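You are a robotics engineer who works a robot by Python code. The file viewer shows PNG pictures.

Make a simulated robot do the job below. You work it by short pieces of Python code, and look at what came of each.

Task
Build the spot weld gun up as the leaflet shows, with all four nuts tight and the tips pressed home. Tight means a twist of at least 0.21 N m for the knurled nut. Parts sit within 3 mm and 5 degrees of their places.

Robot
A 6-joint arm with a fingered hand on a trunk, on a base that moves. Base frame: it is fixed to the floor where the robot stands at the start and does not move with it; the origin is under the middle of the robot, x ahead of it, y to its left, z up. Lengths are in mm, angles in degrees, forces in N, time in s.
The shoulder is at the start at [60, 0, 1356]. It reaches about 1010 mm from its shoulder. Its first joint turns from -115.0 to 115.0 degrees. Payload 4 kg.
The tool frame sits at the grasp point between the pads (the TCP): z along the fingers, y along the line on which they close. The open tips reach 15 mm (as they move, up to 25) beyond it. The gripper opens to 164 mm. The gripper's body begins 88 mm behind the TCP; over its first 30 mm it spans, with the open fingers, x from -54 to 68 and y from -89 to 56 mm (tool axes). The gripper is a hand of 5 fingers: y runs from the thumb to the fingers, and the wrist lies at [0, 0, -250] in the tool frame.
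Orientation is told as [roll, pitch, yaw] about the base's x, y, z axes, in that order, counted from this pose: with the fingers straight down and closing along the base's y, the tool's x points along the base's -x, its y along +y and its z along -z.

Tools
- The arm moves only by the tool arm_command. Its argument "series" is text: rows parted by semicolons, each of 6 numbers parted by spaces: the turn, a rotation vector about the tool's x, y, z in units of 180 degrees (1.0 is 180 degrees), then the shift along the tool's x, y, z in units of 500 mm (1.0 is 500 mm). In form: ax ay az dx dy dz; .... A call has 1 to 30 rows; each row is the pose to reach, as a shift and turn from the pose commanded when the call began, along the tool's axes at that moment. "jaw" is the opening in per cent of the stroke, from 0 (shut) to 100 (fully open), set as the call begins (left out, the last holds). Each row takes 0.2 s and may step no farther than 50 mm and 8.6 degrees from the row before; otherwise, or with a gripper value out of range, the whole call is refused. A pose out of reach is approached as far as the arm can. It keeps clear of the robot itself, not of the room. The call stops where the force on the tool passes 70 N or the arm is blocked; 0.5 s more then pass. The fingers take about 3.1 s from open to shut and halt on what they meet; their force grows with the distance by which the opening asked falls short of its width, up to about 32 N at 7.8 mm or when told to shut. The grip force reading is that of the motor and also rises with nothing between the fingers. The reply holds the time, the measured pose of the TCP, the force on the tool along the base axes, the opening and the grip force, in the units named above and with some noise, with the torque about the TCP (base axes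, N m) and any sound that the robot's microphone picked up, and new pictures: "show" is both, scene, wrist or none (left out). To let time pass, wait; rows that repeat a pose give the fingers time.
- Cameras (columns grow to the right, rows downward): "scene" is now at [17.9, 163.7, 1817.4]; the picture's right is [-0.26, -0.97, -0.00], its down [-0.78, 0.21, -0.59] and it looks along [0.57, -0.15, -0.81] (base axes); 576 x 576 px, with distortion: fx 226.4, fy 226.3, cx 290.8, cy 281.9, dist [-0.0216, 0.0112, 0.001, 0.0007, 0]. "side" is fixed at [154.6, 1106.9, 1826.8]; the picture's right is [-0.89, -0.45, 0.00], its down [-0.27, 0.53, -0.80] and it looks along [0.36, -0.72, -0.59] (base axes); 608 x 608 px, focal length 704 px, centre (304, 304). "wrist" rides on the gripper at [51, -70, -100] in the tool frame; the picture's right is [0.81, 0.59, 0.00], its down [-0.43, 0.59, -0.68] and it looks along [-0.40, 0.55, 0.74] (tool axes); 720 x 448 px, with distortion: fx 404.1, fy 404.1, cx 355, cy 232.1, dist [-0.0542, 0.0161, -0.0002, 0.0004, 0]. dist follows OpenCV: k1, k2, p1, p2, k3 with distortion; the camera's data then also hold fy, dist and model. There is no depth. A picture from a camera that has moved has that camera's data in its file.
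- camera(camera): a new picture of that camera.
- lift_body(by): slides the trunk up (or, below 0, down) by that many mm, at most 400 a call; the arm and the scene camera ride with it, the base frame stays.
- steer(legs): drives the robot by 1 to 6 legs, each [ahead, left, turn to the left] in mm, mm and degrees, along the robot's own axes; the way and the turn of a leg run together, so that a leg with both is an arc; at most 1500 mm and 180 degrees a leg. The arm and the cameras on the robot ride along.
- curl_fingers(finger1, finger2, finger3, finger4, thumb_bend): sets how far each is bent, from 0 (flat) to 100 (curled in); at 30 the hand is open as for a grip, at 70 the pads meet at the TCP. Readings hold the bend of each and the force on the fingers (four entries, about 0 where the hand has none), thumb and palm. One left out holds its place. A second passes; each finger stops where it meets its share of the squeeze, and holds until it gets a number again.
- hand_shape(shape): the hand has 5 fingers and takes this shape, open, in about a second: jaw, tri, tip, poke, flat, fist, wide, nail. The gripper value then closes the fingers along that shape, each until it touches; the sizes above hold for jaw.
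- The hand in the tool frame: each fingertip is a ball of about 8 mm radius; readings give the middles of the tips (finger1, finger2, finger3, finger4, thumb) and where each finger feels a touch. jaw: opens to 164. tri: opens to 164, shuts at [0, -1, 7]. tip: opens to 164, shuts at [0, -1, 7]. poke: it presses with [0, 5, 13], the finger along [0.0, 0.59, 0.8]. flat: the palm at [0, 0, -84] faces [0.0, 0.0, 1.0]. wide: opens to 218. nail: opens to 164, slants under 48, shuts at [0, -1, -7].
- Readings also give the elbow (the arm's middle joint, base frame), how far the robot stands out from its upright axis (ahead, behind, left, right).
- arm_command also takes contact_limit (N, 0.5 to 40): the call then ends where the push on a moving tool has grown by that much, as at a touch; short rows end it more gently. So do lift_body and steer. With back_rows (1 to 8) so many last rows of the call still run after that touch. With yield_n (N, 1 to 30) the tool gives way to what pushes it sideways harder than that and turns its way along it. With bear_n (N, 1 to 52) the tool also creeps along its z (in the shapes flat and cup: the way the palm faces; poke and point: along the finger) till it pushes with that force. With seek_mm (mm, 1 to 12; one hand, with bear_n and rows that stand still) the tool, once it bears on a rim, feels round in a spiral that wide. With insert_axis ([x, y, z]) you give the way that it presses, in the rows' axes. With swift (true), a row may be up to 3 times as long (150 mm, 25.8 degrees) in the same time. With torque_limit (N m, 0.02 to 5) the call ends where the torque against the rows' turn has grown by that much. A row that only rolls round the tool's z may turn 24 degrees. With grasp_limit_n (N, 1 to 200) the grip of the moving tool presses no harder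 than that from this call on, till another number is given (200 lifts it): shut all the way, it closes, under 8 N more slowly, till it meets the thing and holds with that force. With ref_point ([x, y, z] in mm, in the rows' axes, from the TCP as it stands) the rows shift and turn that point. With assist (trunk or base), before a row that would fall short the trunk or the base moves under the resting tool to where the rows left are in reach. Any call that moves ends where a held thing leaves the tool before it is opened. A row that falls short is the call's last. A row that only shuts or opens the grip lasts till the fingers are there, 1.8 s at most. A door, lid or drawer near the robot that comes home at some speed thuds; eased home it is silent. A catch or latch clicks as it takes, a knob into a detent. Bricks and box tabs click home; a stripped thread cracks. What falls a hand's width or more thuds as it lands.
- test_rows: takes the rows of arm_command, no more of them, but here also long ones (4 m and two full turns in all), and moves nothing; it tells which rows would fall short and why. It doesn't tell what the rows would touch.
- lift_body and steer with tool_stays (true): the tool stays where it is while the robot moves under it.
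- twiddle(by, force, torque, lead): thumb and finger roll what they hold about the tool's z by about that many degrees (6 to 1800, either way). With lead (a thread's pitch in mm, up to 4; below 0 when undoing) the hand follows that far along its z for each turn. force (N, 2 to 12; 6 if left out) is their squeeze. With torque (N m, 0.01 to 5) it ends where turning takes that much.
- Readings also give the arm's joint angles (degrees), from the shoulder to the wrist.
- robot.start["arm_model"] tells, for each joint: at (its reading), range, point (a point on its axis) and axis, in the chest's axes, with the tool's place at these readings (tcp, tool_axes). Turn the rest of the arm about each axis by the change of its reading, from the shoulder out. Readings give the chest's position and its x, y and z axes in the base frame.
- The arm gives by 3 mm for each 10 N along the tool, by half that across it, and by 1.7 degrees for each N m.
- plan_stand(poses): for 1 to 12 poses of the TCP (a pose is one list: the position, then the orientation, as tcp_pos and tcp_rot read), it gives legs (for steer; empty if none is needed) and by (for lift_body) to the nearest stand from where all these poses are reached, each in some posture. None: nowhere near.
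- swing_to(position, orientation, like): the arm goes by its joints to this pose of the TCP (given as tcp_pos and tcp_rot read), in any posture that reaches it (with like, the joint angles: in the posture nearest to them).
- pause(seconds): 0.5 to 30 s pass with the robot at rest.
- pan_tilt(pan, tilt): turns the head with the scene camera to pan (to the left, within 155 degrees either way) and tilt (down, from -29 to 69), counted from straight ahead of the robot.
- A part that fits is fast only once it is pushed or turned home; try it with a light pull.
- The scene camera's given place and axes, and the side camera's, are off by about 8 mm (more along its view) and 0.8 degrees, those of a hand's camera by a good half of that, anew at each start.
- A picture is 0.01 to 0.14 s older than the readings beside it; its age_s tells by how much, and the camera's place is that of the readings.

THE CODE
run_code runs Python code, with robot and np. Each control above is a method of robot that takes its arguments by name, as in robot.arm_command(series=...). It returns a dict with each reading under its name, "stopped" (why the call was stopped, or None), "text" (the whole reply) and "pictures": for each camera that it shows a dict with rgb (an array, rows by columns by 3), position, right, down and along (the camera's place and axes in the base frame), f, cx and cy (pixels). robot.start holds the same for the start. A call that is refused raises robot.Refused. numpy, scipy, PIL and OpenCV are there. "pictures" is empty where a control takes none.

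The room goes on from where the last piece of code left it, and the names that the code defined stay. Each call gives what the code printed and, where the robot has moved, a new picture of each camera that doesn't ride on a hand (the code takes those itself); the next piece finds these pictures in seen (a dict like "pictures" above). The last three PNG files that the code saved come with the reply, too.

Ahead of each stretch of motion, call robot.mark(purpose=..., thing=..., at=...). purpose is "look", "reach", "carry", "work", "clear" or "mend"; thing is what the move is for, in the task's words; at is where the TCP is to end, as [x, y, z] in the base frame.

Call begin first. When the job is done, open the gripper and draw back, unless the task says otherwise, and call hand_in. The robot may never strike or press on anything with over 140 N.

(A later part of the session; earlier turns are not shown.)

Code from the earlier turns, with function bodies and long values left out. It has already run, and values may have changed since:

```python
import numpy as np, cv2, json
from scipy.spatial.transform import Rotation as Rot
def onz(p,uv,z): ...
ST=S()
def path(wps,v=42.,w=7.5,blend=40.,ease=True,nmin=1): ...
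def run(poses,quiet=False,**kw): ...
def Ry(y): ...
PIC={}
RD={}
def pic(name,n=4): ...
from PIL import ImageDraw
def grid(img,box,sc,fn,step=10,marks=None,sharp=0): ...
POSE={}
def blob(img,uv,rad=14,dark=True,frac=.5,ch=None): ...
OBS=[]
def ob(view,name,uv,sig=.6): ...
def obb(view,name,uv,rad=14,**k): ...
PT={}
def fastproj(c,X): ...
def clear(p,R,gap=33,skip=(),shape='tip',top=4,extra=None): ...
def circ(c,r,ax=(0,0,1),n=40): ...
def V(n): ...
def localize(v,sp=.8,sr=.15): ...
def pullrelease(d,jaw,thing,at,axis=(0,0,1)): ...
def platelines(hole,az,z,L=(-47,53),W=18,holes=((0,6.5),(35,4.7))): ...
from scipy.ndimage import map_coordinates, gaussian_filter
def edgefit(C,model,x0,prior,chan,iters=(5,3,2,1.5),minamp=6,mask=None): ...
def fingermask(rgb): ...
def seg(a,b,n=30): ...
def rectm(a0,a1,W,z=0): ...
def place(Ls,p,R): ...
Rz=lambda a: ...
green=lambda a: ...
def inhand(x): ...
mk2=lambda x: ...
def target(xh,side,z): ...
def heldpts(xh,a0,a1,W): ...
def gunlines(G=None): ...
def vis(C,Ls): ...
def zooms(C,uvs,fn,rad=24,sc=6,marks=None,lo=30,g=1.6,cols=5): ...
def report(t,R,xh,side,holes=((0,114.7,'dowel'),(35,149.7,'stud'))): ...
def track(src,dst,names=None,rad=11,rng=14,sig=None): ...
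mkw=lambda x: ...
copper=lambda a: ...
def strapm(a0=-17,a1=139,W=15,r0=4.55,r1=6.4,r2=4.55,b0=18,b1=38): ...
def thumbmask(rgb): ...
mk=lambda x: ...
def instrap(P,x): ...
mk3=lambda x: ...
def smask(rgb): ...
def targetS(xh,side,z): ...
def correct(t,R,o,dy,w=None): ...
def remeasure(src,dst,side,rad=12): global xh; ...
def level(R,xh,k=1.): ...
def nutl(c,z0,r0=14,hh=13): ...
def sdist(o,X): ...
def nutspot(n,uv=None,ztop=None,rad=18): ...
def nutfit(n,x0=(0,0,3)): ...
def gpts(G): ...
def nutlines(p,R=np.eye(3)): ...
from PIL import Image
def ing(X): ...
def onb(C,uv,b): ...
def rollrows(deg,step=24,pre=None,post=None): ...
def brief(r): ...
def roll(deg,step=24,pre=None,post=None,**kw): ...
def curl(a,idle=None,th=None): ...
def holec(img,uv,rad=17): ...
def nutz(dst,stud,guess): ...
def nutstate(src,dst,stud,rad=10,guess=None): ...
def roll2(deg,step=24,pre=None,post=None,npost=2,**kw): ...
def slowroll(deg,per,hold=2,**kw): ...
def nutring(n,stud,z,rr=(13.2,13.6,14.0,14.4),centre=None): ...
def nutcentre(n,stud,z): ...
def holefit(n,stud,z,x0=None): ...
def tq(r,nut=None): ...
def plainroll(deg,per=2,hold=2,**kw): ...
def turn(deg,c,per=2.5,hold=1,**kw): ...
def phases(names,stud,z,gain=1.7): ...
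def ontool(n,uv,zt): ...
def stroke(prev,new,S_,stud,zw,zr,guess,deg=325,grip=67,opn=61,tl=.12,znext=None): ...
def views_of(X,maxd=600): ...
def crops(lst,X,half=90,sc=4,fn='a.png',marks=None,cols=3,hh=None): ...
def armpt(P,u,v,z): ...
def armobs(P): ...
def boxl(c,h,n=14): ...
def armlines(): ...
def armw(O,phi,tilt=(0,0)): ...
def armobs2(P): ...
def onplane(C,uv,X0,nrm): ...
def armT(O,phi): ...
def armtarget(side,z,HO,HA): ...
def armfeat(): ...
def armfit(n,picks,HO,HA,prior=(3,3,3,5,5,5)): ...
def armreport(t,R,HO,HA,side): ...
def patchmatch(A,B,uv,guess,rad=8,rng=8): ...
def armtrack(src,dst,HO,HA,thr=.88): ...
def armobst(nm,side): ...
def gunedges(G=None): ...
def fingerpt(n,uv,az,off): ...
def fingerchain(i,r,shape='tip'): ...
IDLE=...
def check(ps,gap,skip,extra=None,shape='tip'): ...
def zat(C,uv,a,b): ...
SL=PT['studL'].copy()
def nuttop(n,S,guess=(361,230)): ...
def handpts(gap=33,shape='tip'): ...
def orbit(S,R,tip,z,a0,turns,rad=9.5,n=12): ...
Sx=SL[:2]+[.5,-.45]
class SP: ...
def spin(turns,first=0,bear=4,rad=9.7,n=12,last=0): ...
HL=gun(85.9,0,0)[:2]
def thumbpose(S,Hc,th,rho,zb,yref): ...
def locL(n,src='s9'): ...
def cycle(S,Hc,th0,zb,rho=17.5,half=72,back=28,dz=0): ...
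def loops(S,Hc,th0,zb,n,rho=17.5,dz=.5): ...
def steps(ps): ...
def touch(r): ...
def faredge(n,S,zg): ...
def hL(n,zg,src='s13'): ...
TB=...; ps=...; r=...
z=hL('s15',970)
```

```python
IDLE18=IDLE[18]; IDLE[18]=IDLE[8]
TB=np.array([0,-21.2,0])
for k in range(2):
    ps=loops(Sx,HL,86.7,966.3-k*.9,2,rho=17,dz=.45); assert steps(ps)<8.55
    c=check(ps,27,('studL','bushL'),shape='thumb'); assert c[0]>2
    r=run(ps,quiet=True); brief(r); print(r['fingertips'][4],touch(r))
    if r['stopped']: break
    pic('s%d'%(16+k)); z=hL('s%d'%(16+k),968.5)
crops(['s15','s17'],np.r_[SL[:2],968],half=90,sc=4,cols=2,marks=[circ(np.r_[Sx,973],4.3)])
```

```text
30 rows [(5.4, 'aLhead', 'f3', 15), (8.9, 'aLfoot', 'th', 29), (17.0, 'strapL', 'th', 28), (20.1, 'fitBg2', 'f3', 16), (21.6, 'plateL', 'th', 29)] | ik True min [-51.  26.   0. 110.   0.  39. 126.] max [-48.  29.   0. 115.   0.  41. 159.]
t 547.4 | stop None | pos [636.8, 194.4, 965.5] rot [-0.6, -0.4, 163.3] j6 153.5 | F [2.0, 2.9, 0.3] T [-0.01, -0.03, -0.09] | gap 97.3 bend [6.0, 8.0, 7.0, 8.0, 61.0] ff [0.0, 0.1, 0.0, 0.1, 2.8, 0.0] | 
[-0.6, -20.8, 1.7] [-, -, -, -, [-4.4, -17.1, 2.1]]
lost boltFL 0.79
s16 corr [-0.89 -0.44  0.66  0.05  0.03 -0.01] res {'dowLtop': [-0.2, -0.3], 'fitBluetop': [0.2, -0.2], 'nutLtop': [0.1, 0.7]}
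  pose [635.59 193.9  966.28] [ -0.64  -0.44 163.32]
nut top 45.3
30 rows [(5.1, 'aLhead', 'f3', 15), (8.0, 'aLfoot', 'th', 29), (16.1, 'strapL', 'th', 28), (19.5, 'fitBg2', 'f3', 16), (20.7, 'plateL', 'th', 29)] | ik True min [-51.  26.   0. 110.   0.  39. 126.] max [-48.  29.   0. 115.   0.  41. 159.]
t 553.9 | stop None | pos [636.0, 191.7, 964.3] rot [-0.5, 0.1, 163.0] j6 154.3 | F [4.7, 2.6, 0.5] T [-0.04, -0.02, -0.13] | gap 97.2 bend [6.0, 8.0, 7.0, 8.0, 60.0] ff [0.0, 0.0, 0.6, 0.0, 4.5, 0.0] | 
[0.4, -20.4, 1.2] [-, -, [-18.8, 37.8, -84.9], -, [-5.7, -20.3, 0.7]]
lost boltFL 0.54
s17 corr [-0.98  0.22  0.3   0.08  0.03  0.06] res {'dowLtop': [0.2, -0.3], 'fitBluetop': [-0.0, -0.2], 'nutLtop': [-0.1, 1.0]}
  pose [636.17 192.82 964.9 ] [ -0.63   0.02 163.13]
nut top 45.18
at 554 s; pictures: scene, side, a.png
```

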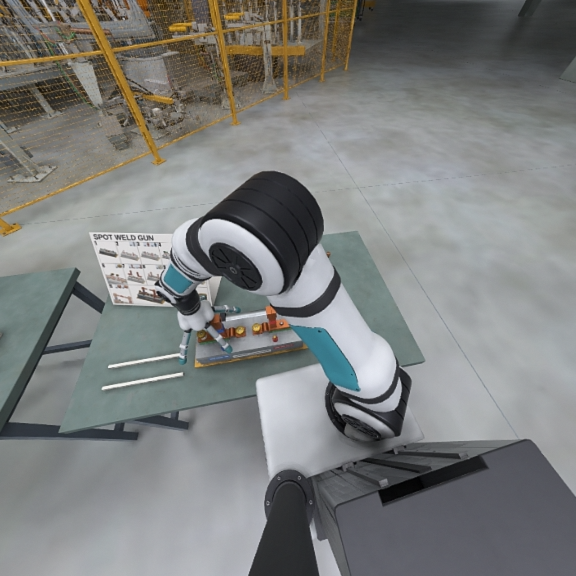

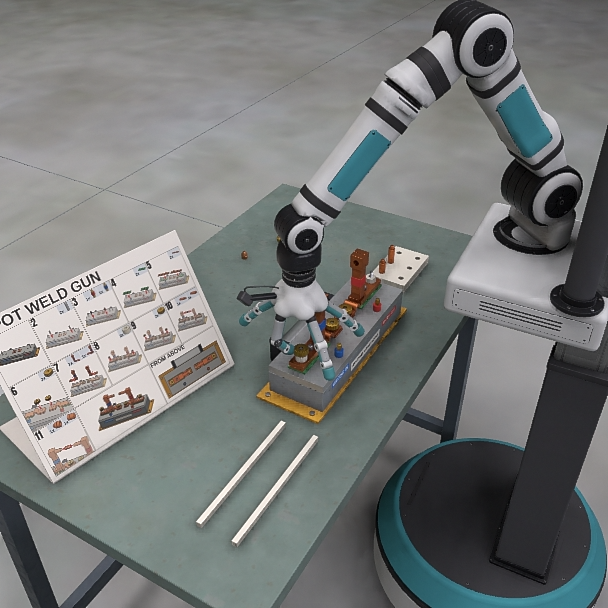

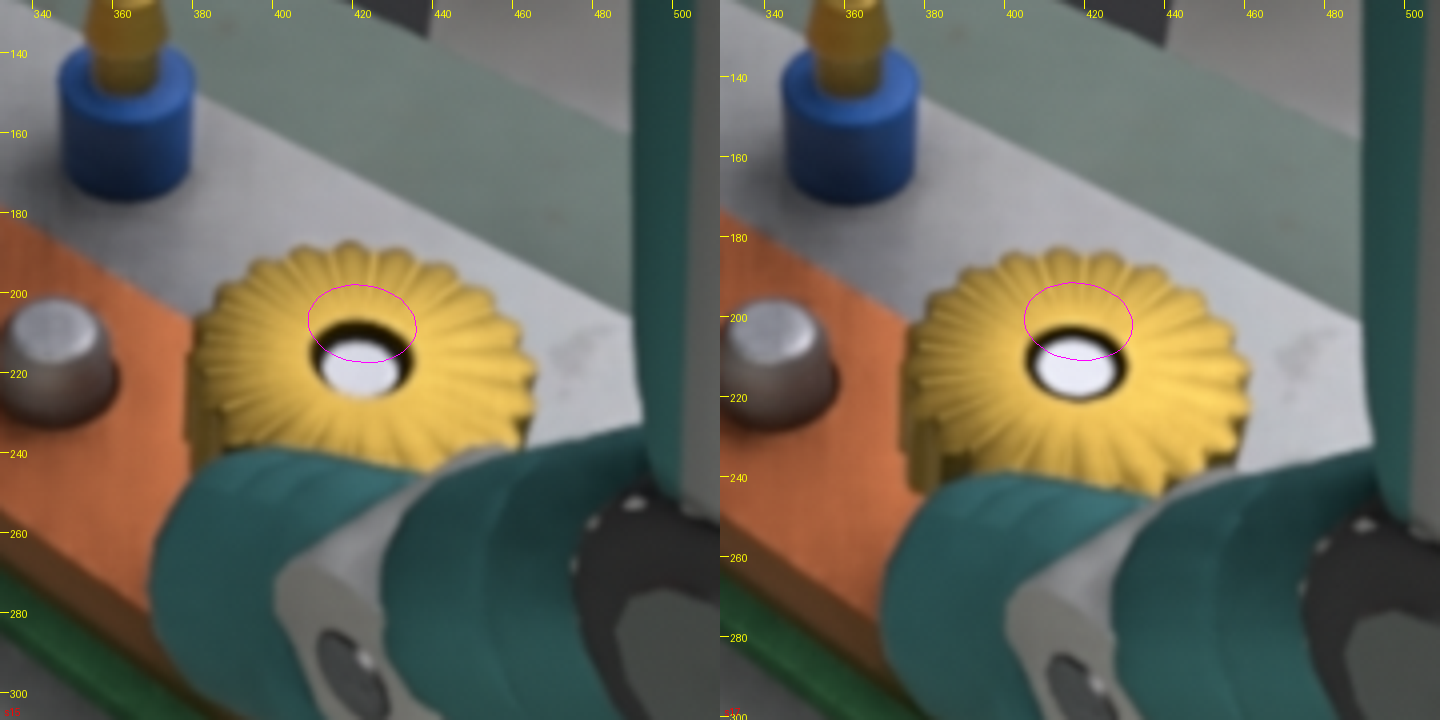

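```python
IDLE[18]=IDLE18
def pinchpose(S,zc,y0,psi,beta,phi,c=(0,-1.,6.5)):
    "psi: clockwise turn from the middle of the window; beta: lean away from the post; phi: lean to the side that the turn comes from"
    R0=Ry(y0); out=-R0[:,1]; side=R0[:,0]; up=np.array([0,0,1.])
    L=Rot.from_rotvec(np.cross(up,out)*np.radians(beta)+np.cross(up,side)*np.radians(phi)).as_matrix()
    R=L@Ry(y0-psi); return np.r_[S[:2],zc]-R@np.array(c),R
for beta in(0,4,7):
  for phi in(0,5,9):
    w=[psi for psi in np.arange(0,45,1.) if clear(*pinchpose(Sx,963,-183.3,psi,beta,phi),22,('studL','bushL'),top=1)[0][0]>1]
    print(beta,phi,(min(w),max(w)) if w else None,clear(*pinchpose(Sx,963,-183.3,max(w)+1,beta,phi),22,('studL','bushL'),top=2) if w else '')
```

```text
0 0 (np.float64(0.0), np.float64(6.0)) [(0.6, 'aLhead', 'f2'), (5.7, 'aLpost', 'f2')]
0 5 (np.float64(2.0), np.float64(13.0)) [(0.9, 'aLhead', 'f2'), (2.2, 'aLpost', 'f2')]
0 9 (np.float64(6.0), np.float64(17.0)) [(0.7, 'aLpost', 'f2'), (1.3, 'aLhead', 'f2')]
4 0 (np.float64(0.0), np.float64(9.0)) [(0.2, 'aLhead', 'f2'), (4.4, 'aLpost', 'f2')]
4 5 (np.float64(0.0), np.float64(14.0)) [(0.1, 'aLhead', 'f2'), (2.8, 'aLpost', 'f2')]
4 9 (np.float64(0.0), np.float64(18.0)) [(0.2, 'aLhead', 'f2'), (1.4, 'aLpost', 'f2')]
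7 0 (np.float64(0.0), np.float64(10.0)) [(0.6, 'aLhead', 'f2'), (4.7, 'aLpost', 'f2')]
7 5 (np.float64(0.0), np.float64(15.0)) [(0.1, 'aLhead', 'f2'), (3.2, 'aLpost', 'f2')]
7 9 (np.float64(0.0), np.float64(18.0)) [(0.9, 'aLhead', 'f2'), (2.8, 'aLpost', 'f2')]
at 554 s; pictures: none, as the robot has not moved
```

```python
ST.p=POSE['s17'][0]+np.array([-.6,-.5,0])   # true place, less the give under load
p0,R0=pinchpose(Sx,963.3,-183.3,-15,4,-7)
ps=path([thumbpose(Sx,HL,22,26,967,0),thumbpose(Sx,HL,62,27,969,0),(p0,R0)],v=9,w=4.5,blend=8)
print(check(ps,27,('studL','bushL'),shape='thumb')); print(check(ps[-4:],45,('studL','bushL'))); print([clear(p,R,45,('studL','bushL'),top=1)[0][0] for p,R in ps]); print(clear(p0,R0,22,('studL','bushL')))
```

```text
10 rows [(4.3, 'aLhead', 'f3', 0), (9.0, 'aLfoot', 'th', 0), (12.8, 'fitBg2', 'f3', 3), (14.8, 'aLpost', 'f3', 9), (17.1, 'strapL', 'th', 0)] | ik True min [-54.  27.   0. 110. -12.  41. 142.] max [-48.  29.   0. 112.   0.  42. 157.]
(4.3, True)
4 rows [(0.6, 'aLhead', 'f3', 0), (0.7, 'dowL', 'f3', 0), (1.7, 'aLpost', 'f3', 3), (9.2, 'aLfoot', 'f3', 0)] | ik True min [-54.  27.   0. 111. -12.  41. 142.] max [-52.  28.   0. 112.  -7.  41. 145.]
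(0.6, True)
[-0.0, 3.3, 6.5, 8.4, 7.0, 5.6, 4.3, 3.2, 2.2, 1.7]
[(0.9, 'aLhead', 'f3'), (2.9, 'aLpost', 'f3'), (7.6, 'dowL', 'f3'), (11.5, 'aLfoot', 'th')]
at 554 s; pictures: none, as the robot has not moved
```

```python
p0,R0=pinchpose(Sx,963.3,-183.3,-14,4,-7)
ps=path([thumbpose(Sx,HL,22,26,967,0),thumbpose(Sx,HL,62,27,969,0),(p0,R0)],v=7,w=3.5,blend=8)
robot.mark(purpose='reach',thing='third knurled nut',at=p0.tolist())
r=run(ps,quiet=True,jaw=26); brief(r); print(r['fingertips'],touch(r))
pic('s18'); OBS[:]=[o for o in OBS if o[0]!='s18']; track('s11','s18'); t,R=localize('s18'); print(t-p0)
C=V('s18'); Image.fromarray(C['rgb']).resize((1440,896),Image.BICUBIC).save('a.png')
```

```text
t 556.8 | stop None | pos [621.5, 205.8, 969.3] rot [5.5, 5.9, -169.1] j6 142.7 | F [-0.3, 0.4, 0.1] T [-0.02, 0.03, 0.0] | gap 57.7 bend [0.0, 60.0, 46.0, 0.0, 59.0] ff [0.1, 0.0, 0.0, 0.0, 0.1, 0.0] | 
[[113.8, -36.6, -10.5], [16.9, 24.2, 6.8], [-33.5, 46.4, 7.6], [-112.0, -36.7, -9.8], [-0.4, -29.0, 5.8]] 
s18 corr [ 0.41 -0.61  0.23 -0.03 -0.03 -0.04] res {'boltFL': [-0.2, -0.2], 'plFL': [1.0, 2.7]}
  pose [622.2  206.1  969.63] [   5.49    5.91 -169.04]
[-0.69 -1.73 -0.2 ]
at 557 s; pictures: scene, side, a.png
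```

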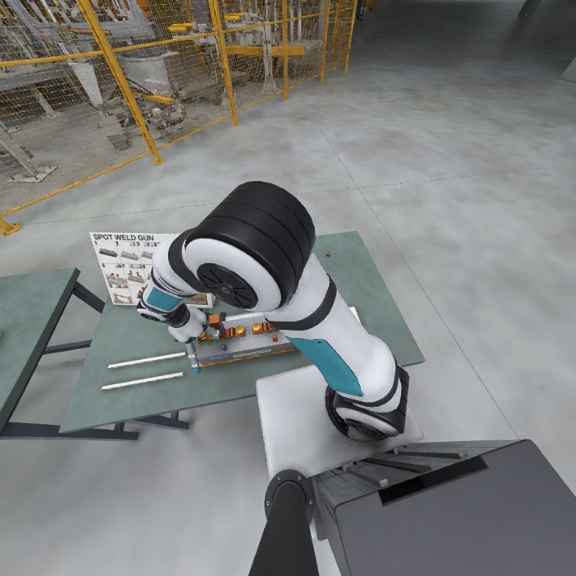

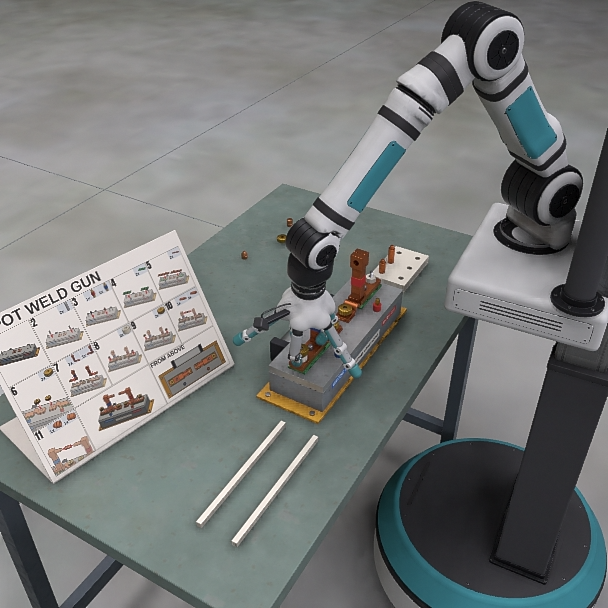

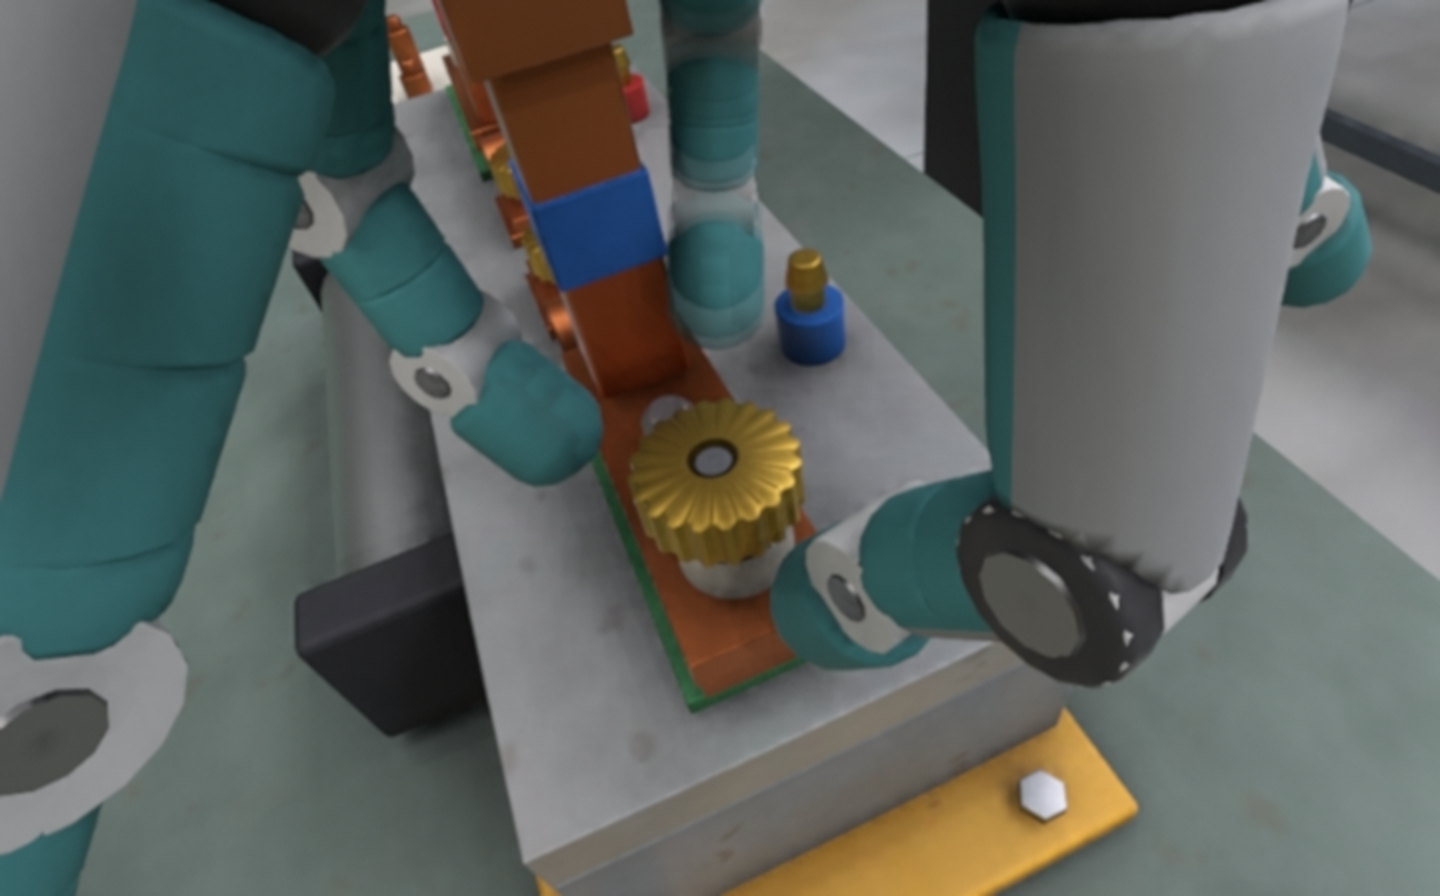

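```python
pic('s19'); OBS[:]=[o for o in OBS if o[0]!='s19']; C=V('s19')
obb('s19','boltFL',(521.5,397),rad=16,dark=False,ch=(0,0,1)); ob('s19','plFL',(569,404),.8); ob('s19','fitBluetop',(402.8,128.5),.6)
t,R=localize('s19'); C=V('s19'); print(t-p0)
c,s=blob(C['rgb'],(357,229.5),rad=9,dark=False,ch=(0,0,1)); print(c,s); Xs=onz(C,c,967.1); print('stud top',Xs,Xs[:2]-Sx,R.T@(Xs+[0,0,1]-t))
grid(C['rgb'],(200,0,520,340),3,'a.png',step=20,marks=vis(C,[circ(Xs+[0,0,1],14.3)]))
```

```text
s19 boltFL [522.17 397.28] [20.8 24.1] [0.67 0.28]
s19 corr [ 0.3  -0.47  0.1  -0.04 -0.06 -0.09] res {'boltFL': [-0.3, -0.1], 'plFL': [1.5, 0.9], 'fitBluetop': [0.3, -0.0]}
  pose [622.09 206.25 969.49] [   5.51    5.95 -169.09]
[-0.8  -1.58 -0.34]
[356.83 230.54] (12.945157368977865, 18.23750178019206)
stud top [623.2  208.44 967.1 ] [-0.28  0.13] [ 1.35 -2.08  1.35]
at 557 s; pictures: a.png
```

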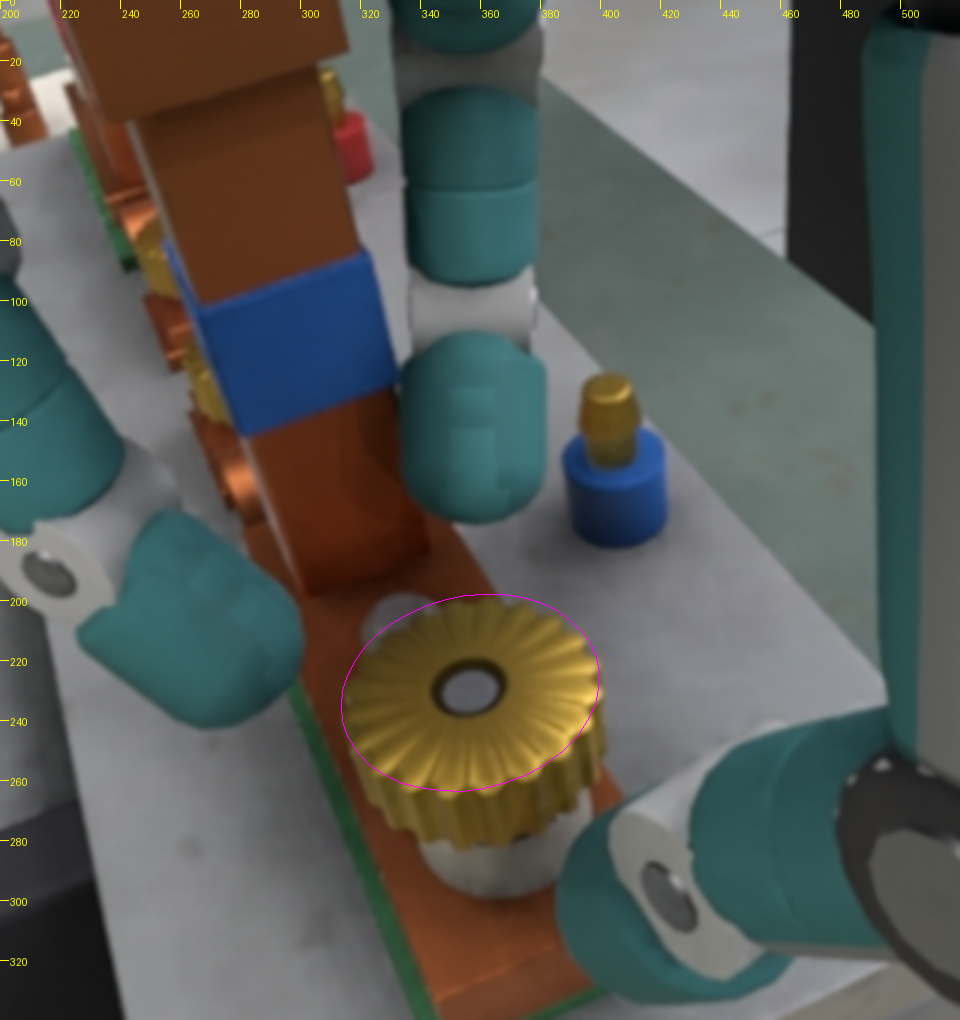

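```python
Sx=np.array([623.3,208.4]); S_=np.r_[Sx,963.]
ST.p=t.copy(); ST.R=ST.R
CC=(1.5,-1.,6.5)
p0,R0=pinchpose(Sx,963.2,-183.3,-17.5,4,-7,CC); print(clear(p0,R0,22,('studL','bushL')))
r=run(path([(p0,R0)],v=2,w=1,ease=False)+[(p0,R0)]*2,quiet=True); brief(r)
pic('s20')
r=run([(p0,R0)]*5,jaw=0,grasp_limit_n=200,quiet=True); brief(r); print(r['fingertips'],touch(r),tq(r))
pic('s21')
for n in('s20','s21'): track('s19',n); localize(n)
crops(['s20','s21'],np.r_[Sx,985],half=150,sc=2.4,cols=2,hh=190)
```

```text
[(0.2, 'aLhead', 'f3'), (1.9, 'aLpost', 'f3'), (7.4, 'dowL', 'f3'), (11.2, 'aLfoot', 'th')]
t 558.6 | stop None | pos [621.8, 208.7, 969.6] rot [5.7, 5.6, -165.7] j6 139.5 | F [-0.38, 0.13, 0.11] T [0.0, -0.03, 0.0] | gap 42.4 bend [0.0, 59.0, 60.0, 0.0, 59.0] ff [0.0, 0.0, 0.0, 0.0, 0.0, 0.1] | 
t 561.4 | stop None | pos [621.6, 208.9, 968.3] rot [5.6, 5.6, -165.9] j6 139.7 | F [0.66, 0.15, 0.13] T [0.04, -0.04, -0.03] | gap 23.0 bend [27.0, 65.0, 65.0, 17.0, 64.0] ff [0.0, 18.8, 16.7, 0.0, 28.2, 0.0] | 
[[89.2, -29.3, 4.7], [10.7, 15.5, 6.6], [-9.7, 15.2, 6.0], [-100.2, -31.6, 0.1], [0.5, -17.6, 4.8]] [-, [7.0, 11.0, 5.3], [-8.5, 10.5, 5.9], -, [0.3, -14.4, 5.4]] -0.03058499999999999
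s20 corr [-0.57 -0.95  0.02 -0.06 -0.03 -0.08] res {'boltFL': [-0.3, -0.3], 'plFL': [1.4, 1.7], 'fitBluetop': [0.4, 0.1]}
  pose [621.63 208.17 969.48] [   5.74    5.66 -165.77]
s21 corr [ 0.45 -0.69 -0.35 -0.04 -0.08 -0.08] res {'boltFL': [-0.3, -0.2], 'plFL': [1.4, 1.5], 'fitBluetop': [0.3, 0.2]}
  pose [622.02 208.15 968.6 ] [   5.69    5.67 -165.97]
at 561 s; pictures: scene, side, a.png
```

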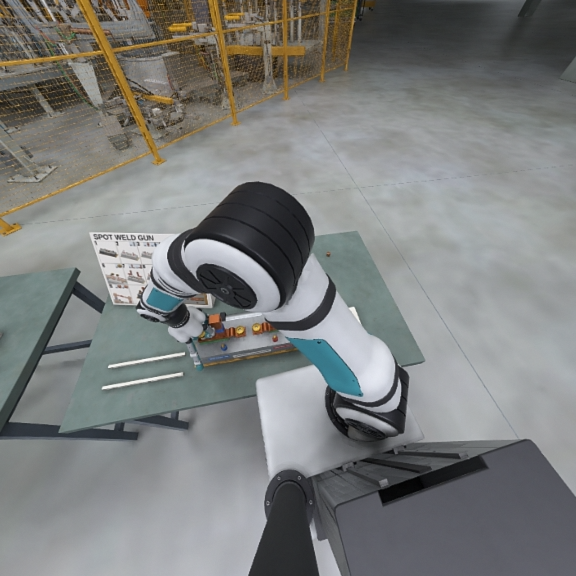

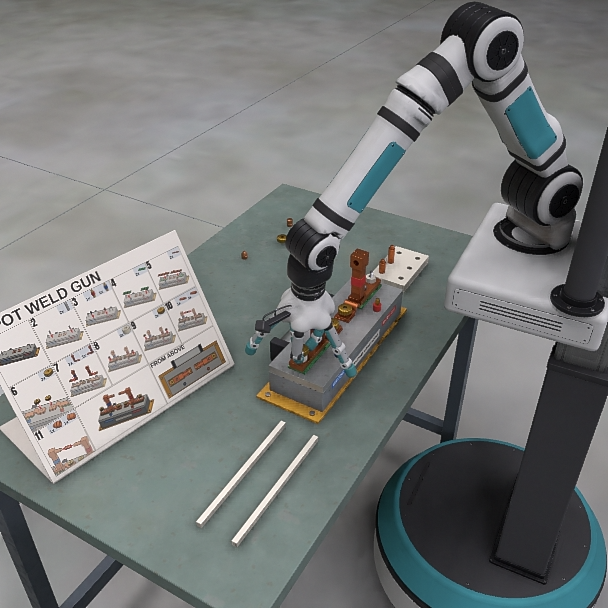

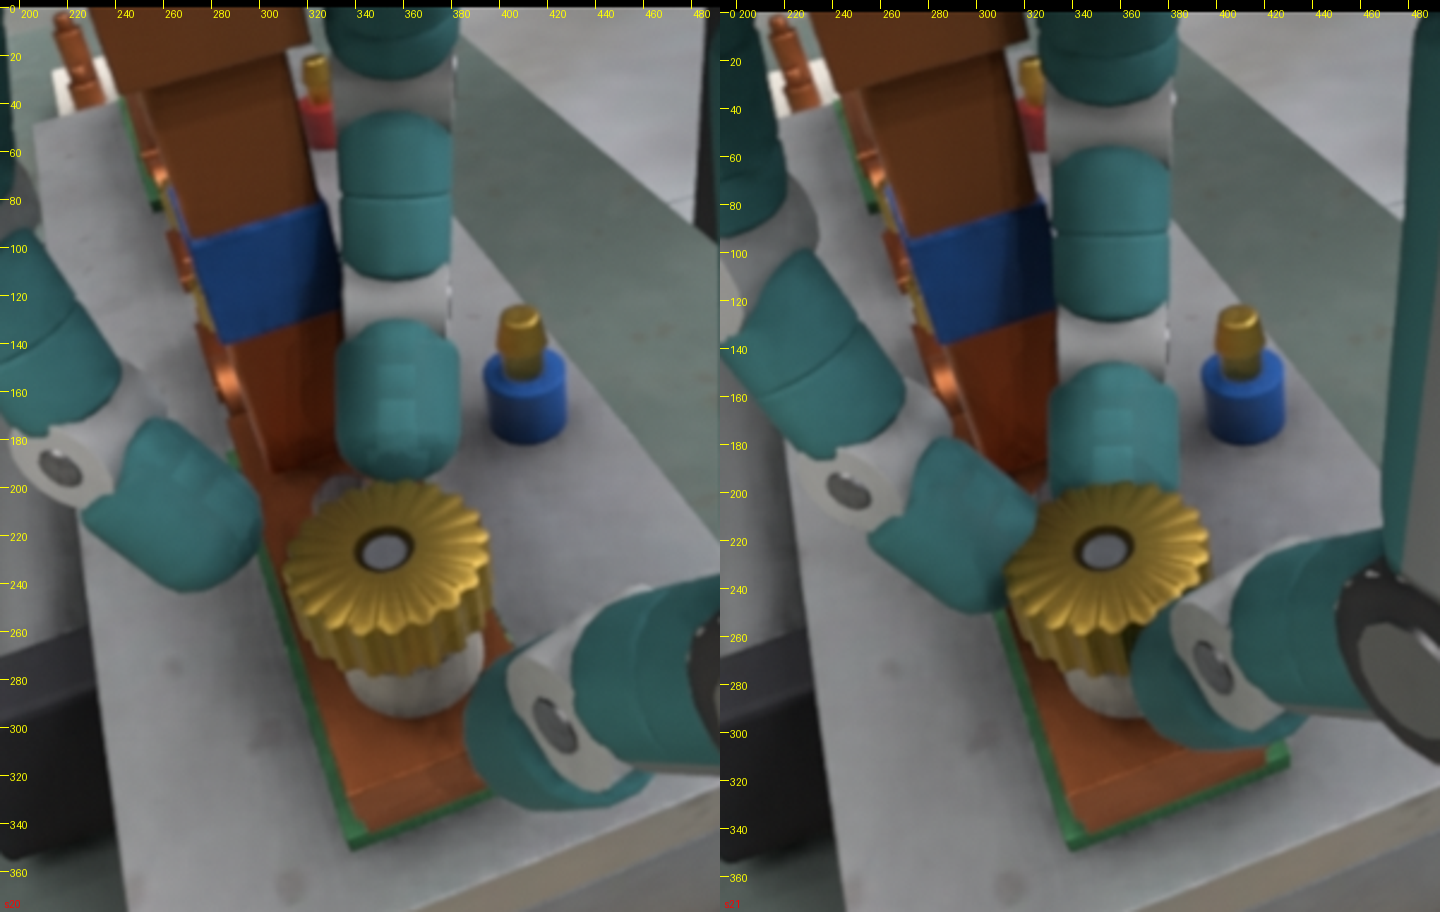

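```python
robot.mark(purpose='work',thing='third knurled nut',at=p0.tolist())
def pstroke(S,zc,y0,wps,per=2.2,hold=2,beta=4):
    ps=[]
    for (a0,f0),(a1,f1) in zip(wps[:-1],wps[1:]):
        n=int(np.ceil(abs(a1-a0)/per))
        ps+=[pinchpose(S,zc,y0,a0+(a1-a0)*k/n,beta,f0+(f1-f0)*k/n,CC) for k in range(1,n+1)]
    r=run(ps+[ps[-1]]*hold,quiet=True); brief(r); print('   torque on nut %.3f'%tq(r),r['fingertips'][1:3],r['fingertips'][4],touch(r)); return r
r=pstroke(Sx,963.2,-183.3,[(-17.5,-7),(-6,-7),(3,-1),(11,5)])
pic('s22'); track('s21','s22'); localize('s22')
crops(['s21','s22'],np.r_[Sx,985],half=150,sc=2.4,cols=2,hh=190)
```

```text
t 565.2 | stop None | pos [622.8, 209.4, 969.1] rot [4.7, -4.0, 166.0] j6 151.9 | F [3.51, -1.7, -0.88] T [0.04, -0.1, 0.15] | gap 22.5 bend [27.0, 65.0, 66.0, 17.0, 64.0] ff [0.1, 23.3, 17.1, 0.1, 26.5, 0.0] | 
   torque on nut 0.147 [[12.6, 13.1, 6.8], [-9.6, 13.8, 5.2]] [0.2, -16.7, 5.3] [-, [8.6, 9.6, 5.5], [-7.2, 10.7, 5.7], -, [-0.4, -13.9, 5.0]]
lost boltFL 0.84
lost fitBluetop 0.63
s22 corr [-1.02 -1.31  0.68 -0.05  0.09  0.07] res {'plFL': [-0.1, -0.8]}
  pose [621.78 208.15 969.77] [  4.71  -4.08 166.08]
at 565 s; pictures: scene, side, a.png
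```

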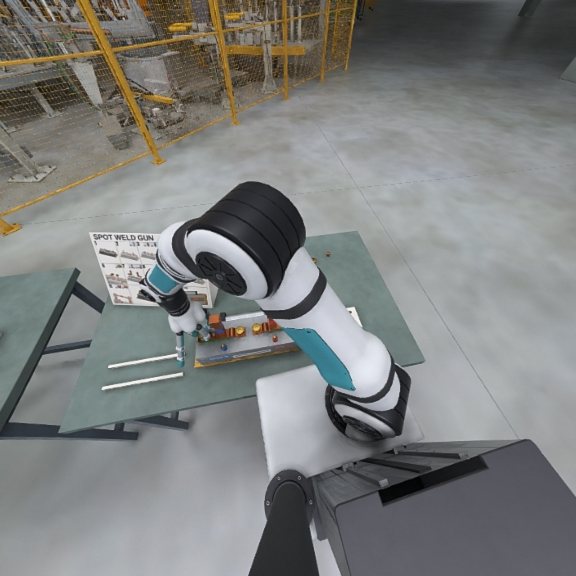

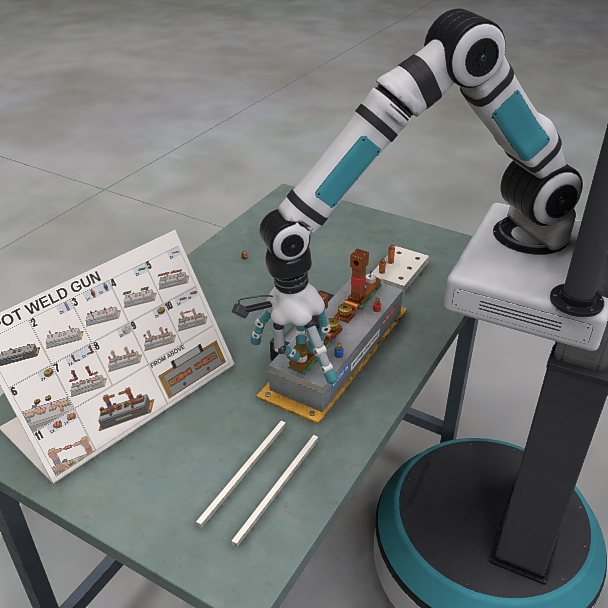

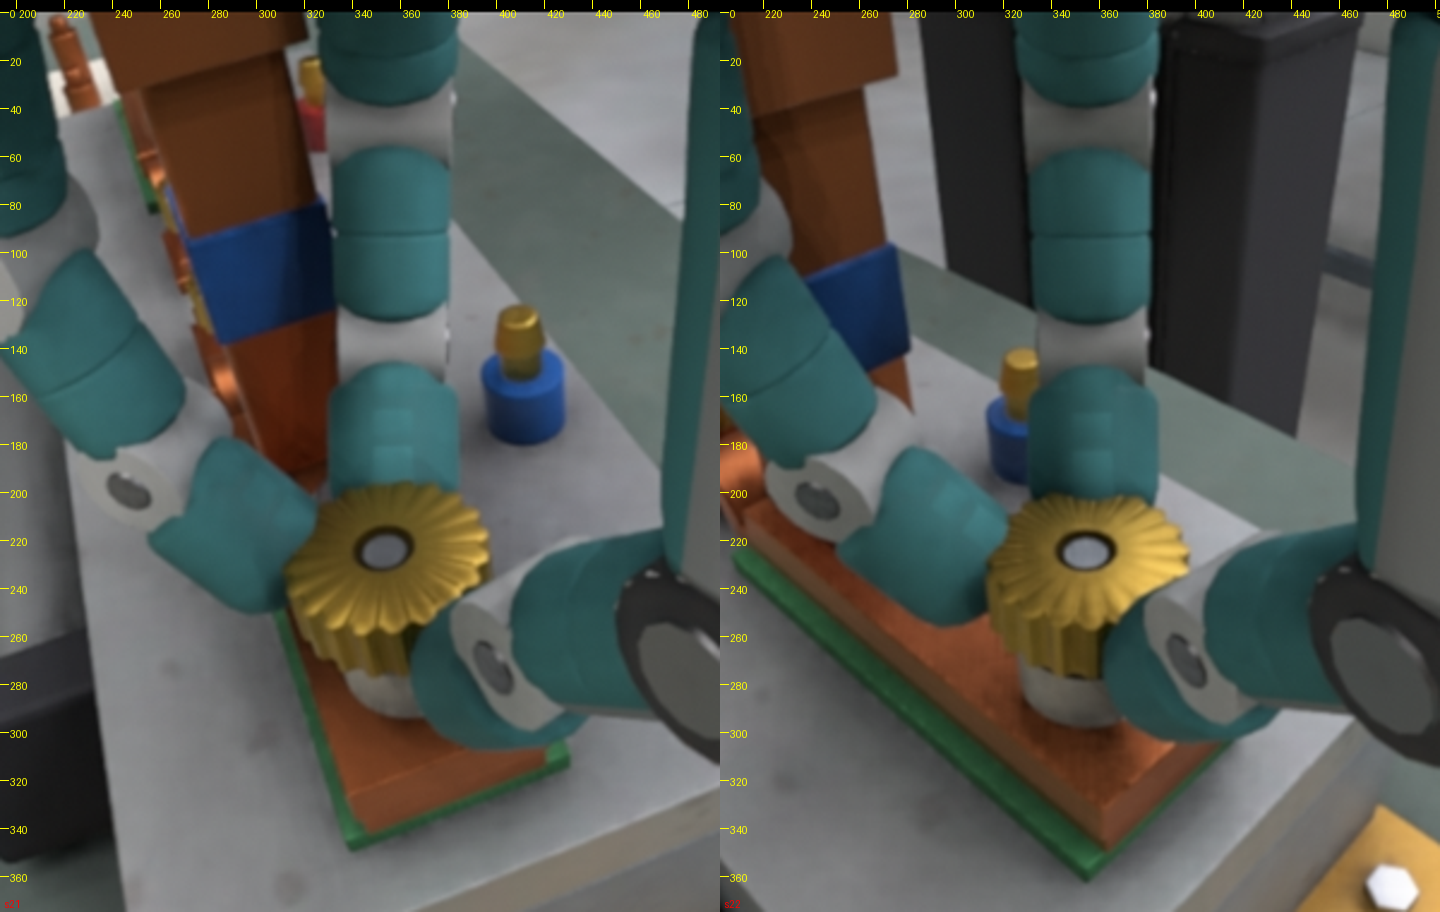

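```python
OBS[:]=[o for o in OBS if o[0]!='s22']; POSE.pop('s22')
obb('s22','boltFL',(482.5,365),rad=16,dark=False,ch=(0,0,1)); ob('s22','fitBluetop',(327,143.5),.6); obb('s22','studL2',(354,224.5),rad=9,dark=False,ch=(0,0,1)); PT['studL2']=np.r_[Sx,967.1]
t,R=localize('s22'); print(clear(t,R,22,('studL','bushL')))
def ring(n,S,z,r0=9,r1=16):
    C=V(n); a=np.radians(-np.arange(0,360,.5)); rr=np.linspace(r0,r1,36); A,Rr=np.meshgrid(a,rr)
    U=fastproj(C,np.c_[S[0]+(Rr*np.cos(A)).ravel(),S[1]+(Rr*np.sin(A)).ravel(),np.full(A.size,z)])
    return cv2.remap(C['rgb'],(U[:,0]-.5).reshape(A.shape).astype(np.float32),(U[:,1]-.5).reshape(A.shape).astype(np.float32),cv2.INTER_CUBIC)
def knurl(n,S,ztop,zstud,guess=None):
    "phase of the 20 teeth, clockwise from above, in degrees (mod 18)"
    C=V(n); u=fastproj(C,np.r_[S,zstud])[0]; c,s=blob(C['rgb'],u,9,dark=False,ch=(0,0,1)); X=onz(C,c,zstud)
    im=ring(n,X,ztop).astype(float); a=np.arange(0,360,.5); band=im[12:22]; ok=((band[...,0]-band[...,2])>.42*band[...,0]).all(0)
    g=np.log(band[...,0].mean(0)+5); g=g-gaussian_filter(g,14,mode='wrap'); w=gaussian_filter(ok.astype(float),6,mode='wrap')**4
    zc=(g*w*np.exp(1j*np.radians(20*a))).sum(); return np.degrees(np.angle(zc))/20%18,im
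def knurls(names,S,ztop,zstud):
    ims=[]
    for n in names:
        ph,im=knurl(n,S,ztop,zstud); print(n,round(ph,1)); ims.append(im)
    im=Image.fromarray(np.clip(np.concatenate(ims)*1.3,0,255).astype(np.uint8)).resize((1440,130*len(ims)),Image.BICUBIC); d=ImageDraw.Draw(im)
    for k in range(20): d.line([(k*72,0),(k*72,2000)],fill=(255,0,255))
    im.save('a.png')
knurls(['s16','s17','s19','s20','s21','s22'],Sx,968.2,967.1)
```

```text
s22 boltFL [482.53 364.83] [17. 21.] [ 0.03 -0.17]
s22 studL2 [354.52 225.67] [11.8 17.4] [0.52 1.17]
s22 corr [-0.   -0.78  0.26 -0.05 -0.08 -0.21] res {'boltFL': [-0.1, 0.1], 'fitBluetop': [1.3, -0.1], 'studL2': [-0.1, -0.0]}
  pose [622.81 208.68 969.35] [  4.67  -3.91 165.8 ]
[(3.0, 'aLhead', 'f2'), (5.9, 'aLpost', 'f2'), (8.2, 'dowL', 'f2'), (11.4, 'aLfoot', 'th')]
s16 14.9
s17 13.2
s19 9.3
s20 9.1
s21 8.7
s22 4.2
at 565 s; pictures: a.png
```

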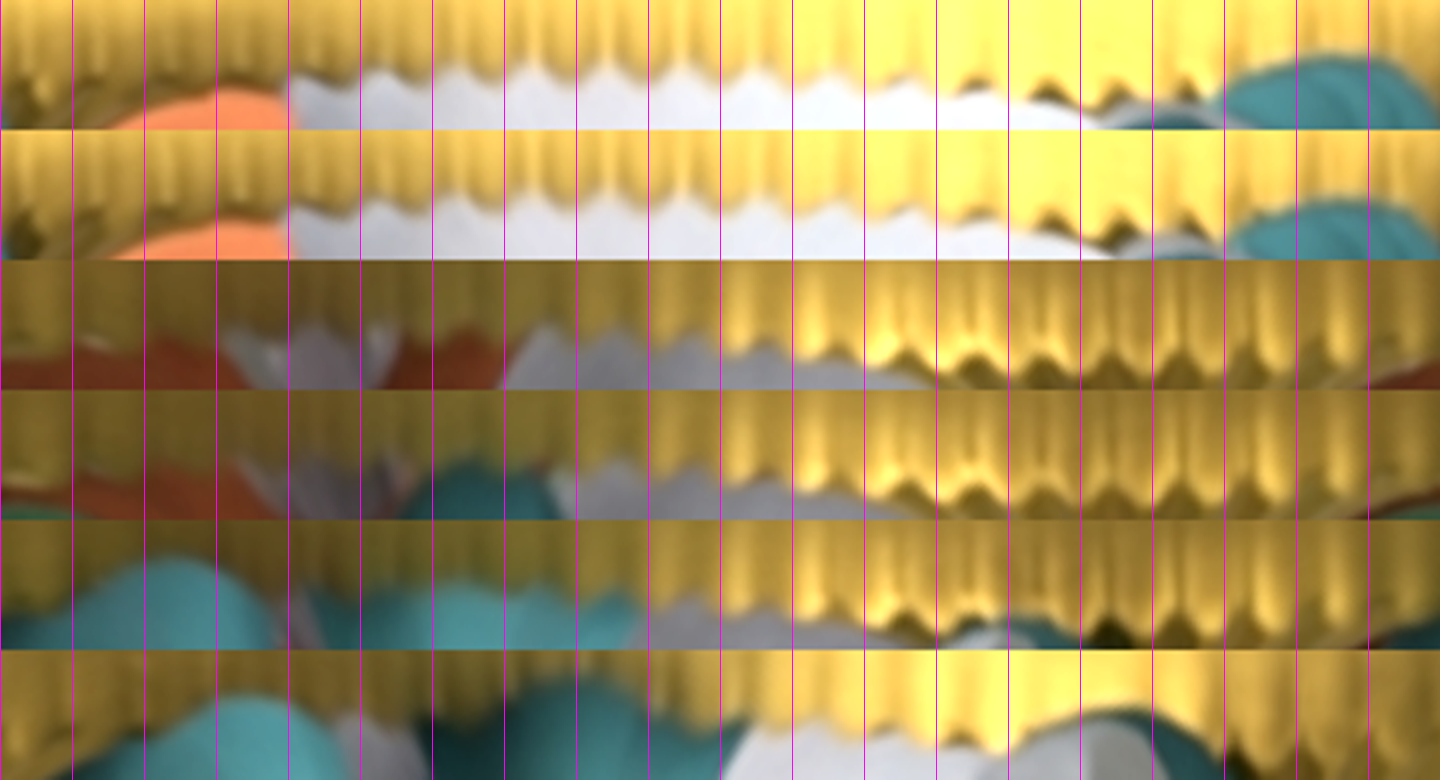

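```python
print(clear(*pinchpose(Sx,963.2,-183.3,18,4,8.5,CC),22,('studL','bushL')))
r=pstroke(Sx,963.2,-183.3,[(11,5),(18,8.5)])
pic('s23'); track('s22','s23'); t,R=localize('s23'); print(clear(t,R,22,('studL','bushL'),top=2))
knurls(['s21','s22','s23'],Sx,968.2,967.1)
```

```text
[(-0.9, 'aLhead', 'f2'), (1.1, 'aLpost', 'f2'), (7.3, 'dowL', 'f2'), (11.4, 'aLfoot', 'th')]
t 566.9 | stop None | pos [625.1, 209.5, 969.8] rot [6.3, -6.9, 158.6] j6 155.4 | F [3.41, -1.83, 0.02] T [0.07, -0.11, 0.18] | gap 22.1 bend [27.0, 65.0, 65.0, 17.0, 64.0] ff [0.1, 24.4, 18.8, 0.1, 27.1, 0.0] | 
   torque on nut 0.173 [[11.6, 15.2, 6.6], [-12.0, 15.3, 6.2]] [0.2, -16.7, 5.3] [-, [7.7, 11.5, 6.6], [-6.5, 10.9, 5.9], -, [0.6, -11.2, 6.3]]
lost fitBluetop 0.53
s23 corr [-0.3  -0.36 -0.57 -0.18 -0.06  0.04] res {'boltFL': [-0.2, -0.0], 'studL2': [0.1, 0.0]}
  pose [624.33 209.39 969.69] [  6.35  -6.79 158.67]
[(1.2, 'aLhead', 'f2'), (3.3, 'aLpost', 'f2')]
s21 8.7
s22 4.2
s23 12.5
at 567 s; pictures: scene, side, a.png
```

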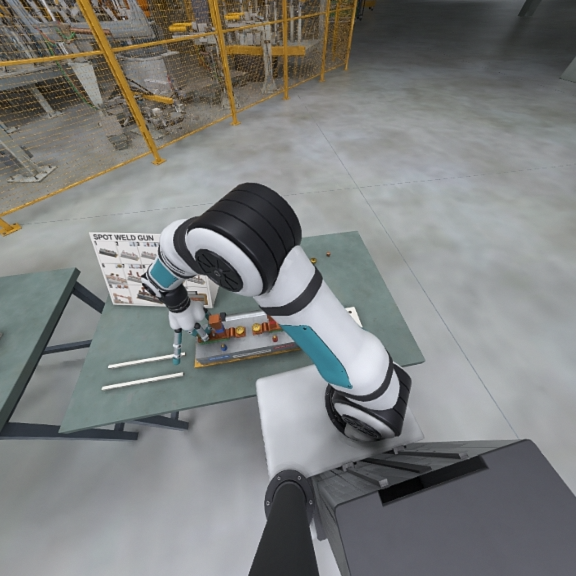

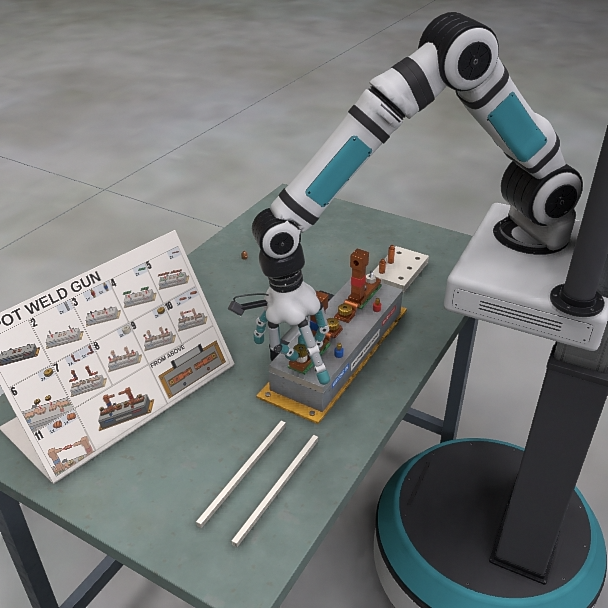

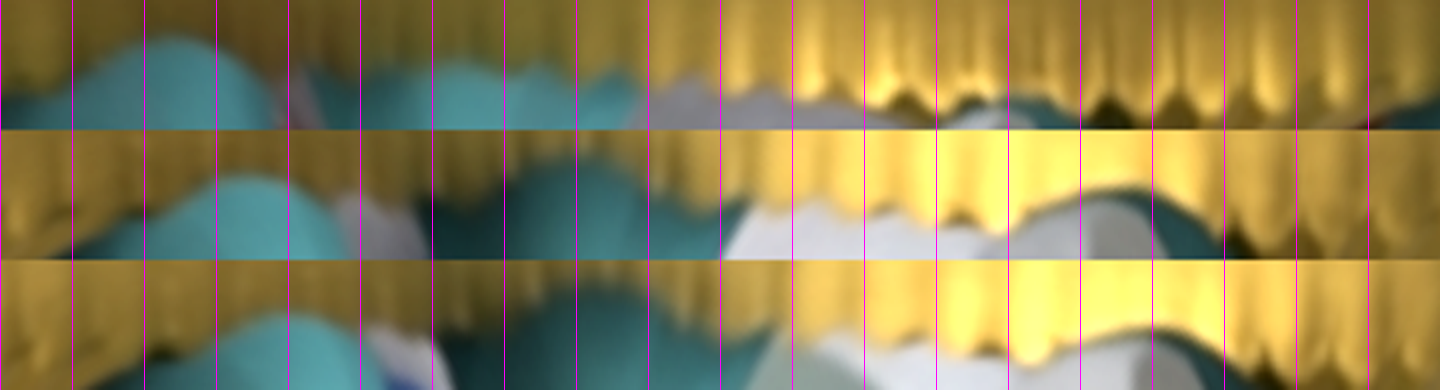

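```python
def pback(S,zc,y0,wps,per=3,jaw=24):
    ps=[]
    for (a0,f0),(a1,f1) in zip(wps[:-1],wps[1:]):
        n=int(np.ceil(abs(a1-a0)/per)); ps+=[pinchpose(S,zc,y0,a0+(a1-a0)*k/n,4,f0+(f1-f0)*k/n,CC) for k in range(1,n+1)]
    r=run(ps,jaw=jaw,quiet=True); brief(r); return r
r=pback(Sx,963.2,-183.3,[(18,8.5),(10,6.5),(-17.5,-7)],per=2.6)
pic('s24'); track('s20','s24'); t,R=localize('s24'); print(t-ST.p,r['fingertips'])
knurls(['s20','s24'],Sx,968.2,967.1)
```

```text
t 570.9 | stop None | pos [622.7, 209.0, 971.3] rot [5.7, 5.3, -165.4] j6 138.9 | F [0.0, -0.8, 0.5] T [-0.01, -0.02, 0.02] | gap 41.0 bend [1.0, 60.0, 60.0, 8.0, 60.0] ff [0.1, 0.0, 0.0, 0.0, 0.1, 0.0] | 
s24 corr [-0.59 -0.82 -0.36 -0.07 -0.05 -0.1 ] res {'boltFL': [-0.3, -0.3], 'plFL': [1.2, 1.9], 'fitBluetop': [0.6, 0.2]}
  pose [621.69 208.61 971.13] [   5.86    5.36 -165.36]
[0.36 1.05 1.54] [[109.5, -35.0, -8.1], [17.7, 22.3, 7.2], [-15.6, 22.9, 5.8], [-109.3, -34.5, -7.4], [-0.3, -26.2, 5.4]]
s20 9.1
s24 8.8
at 571 s; pictures: scene, side, a.png
```

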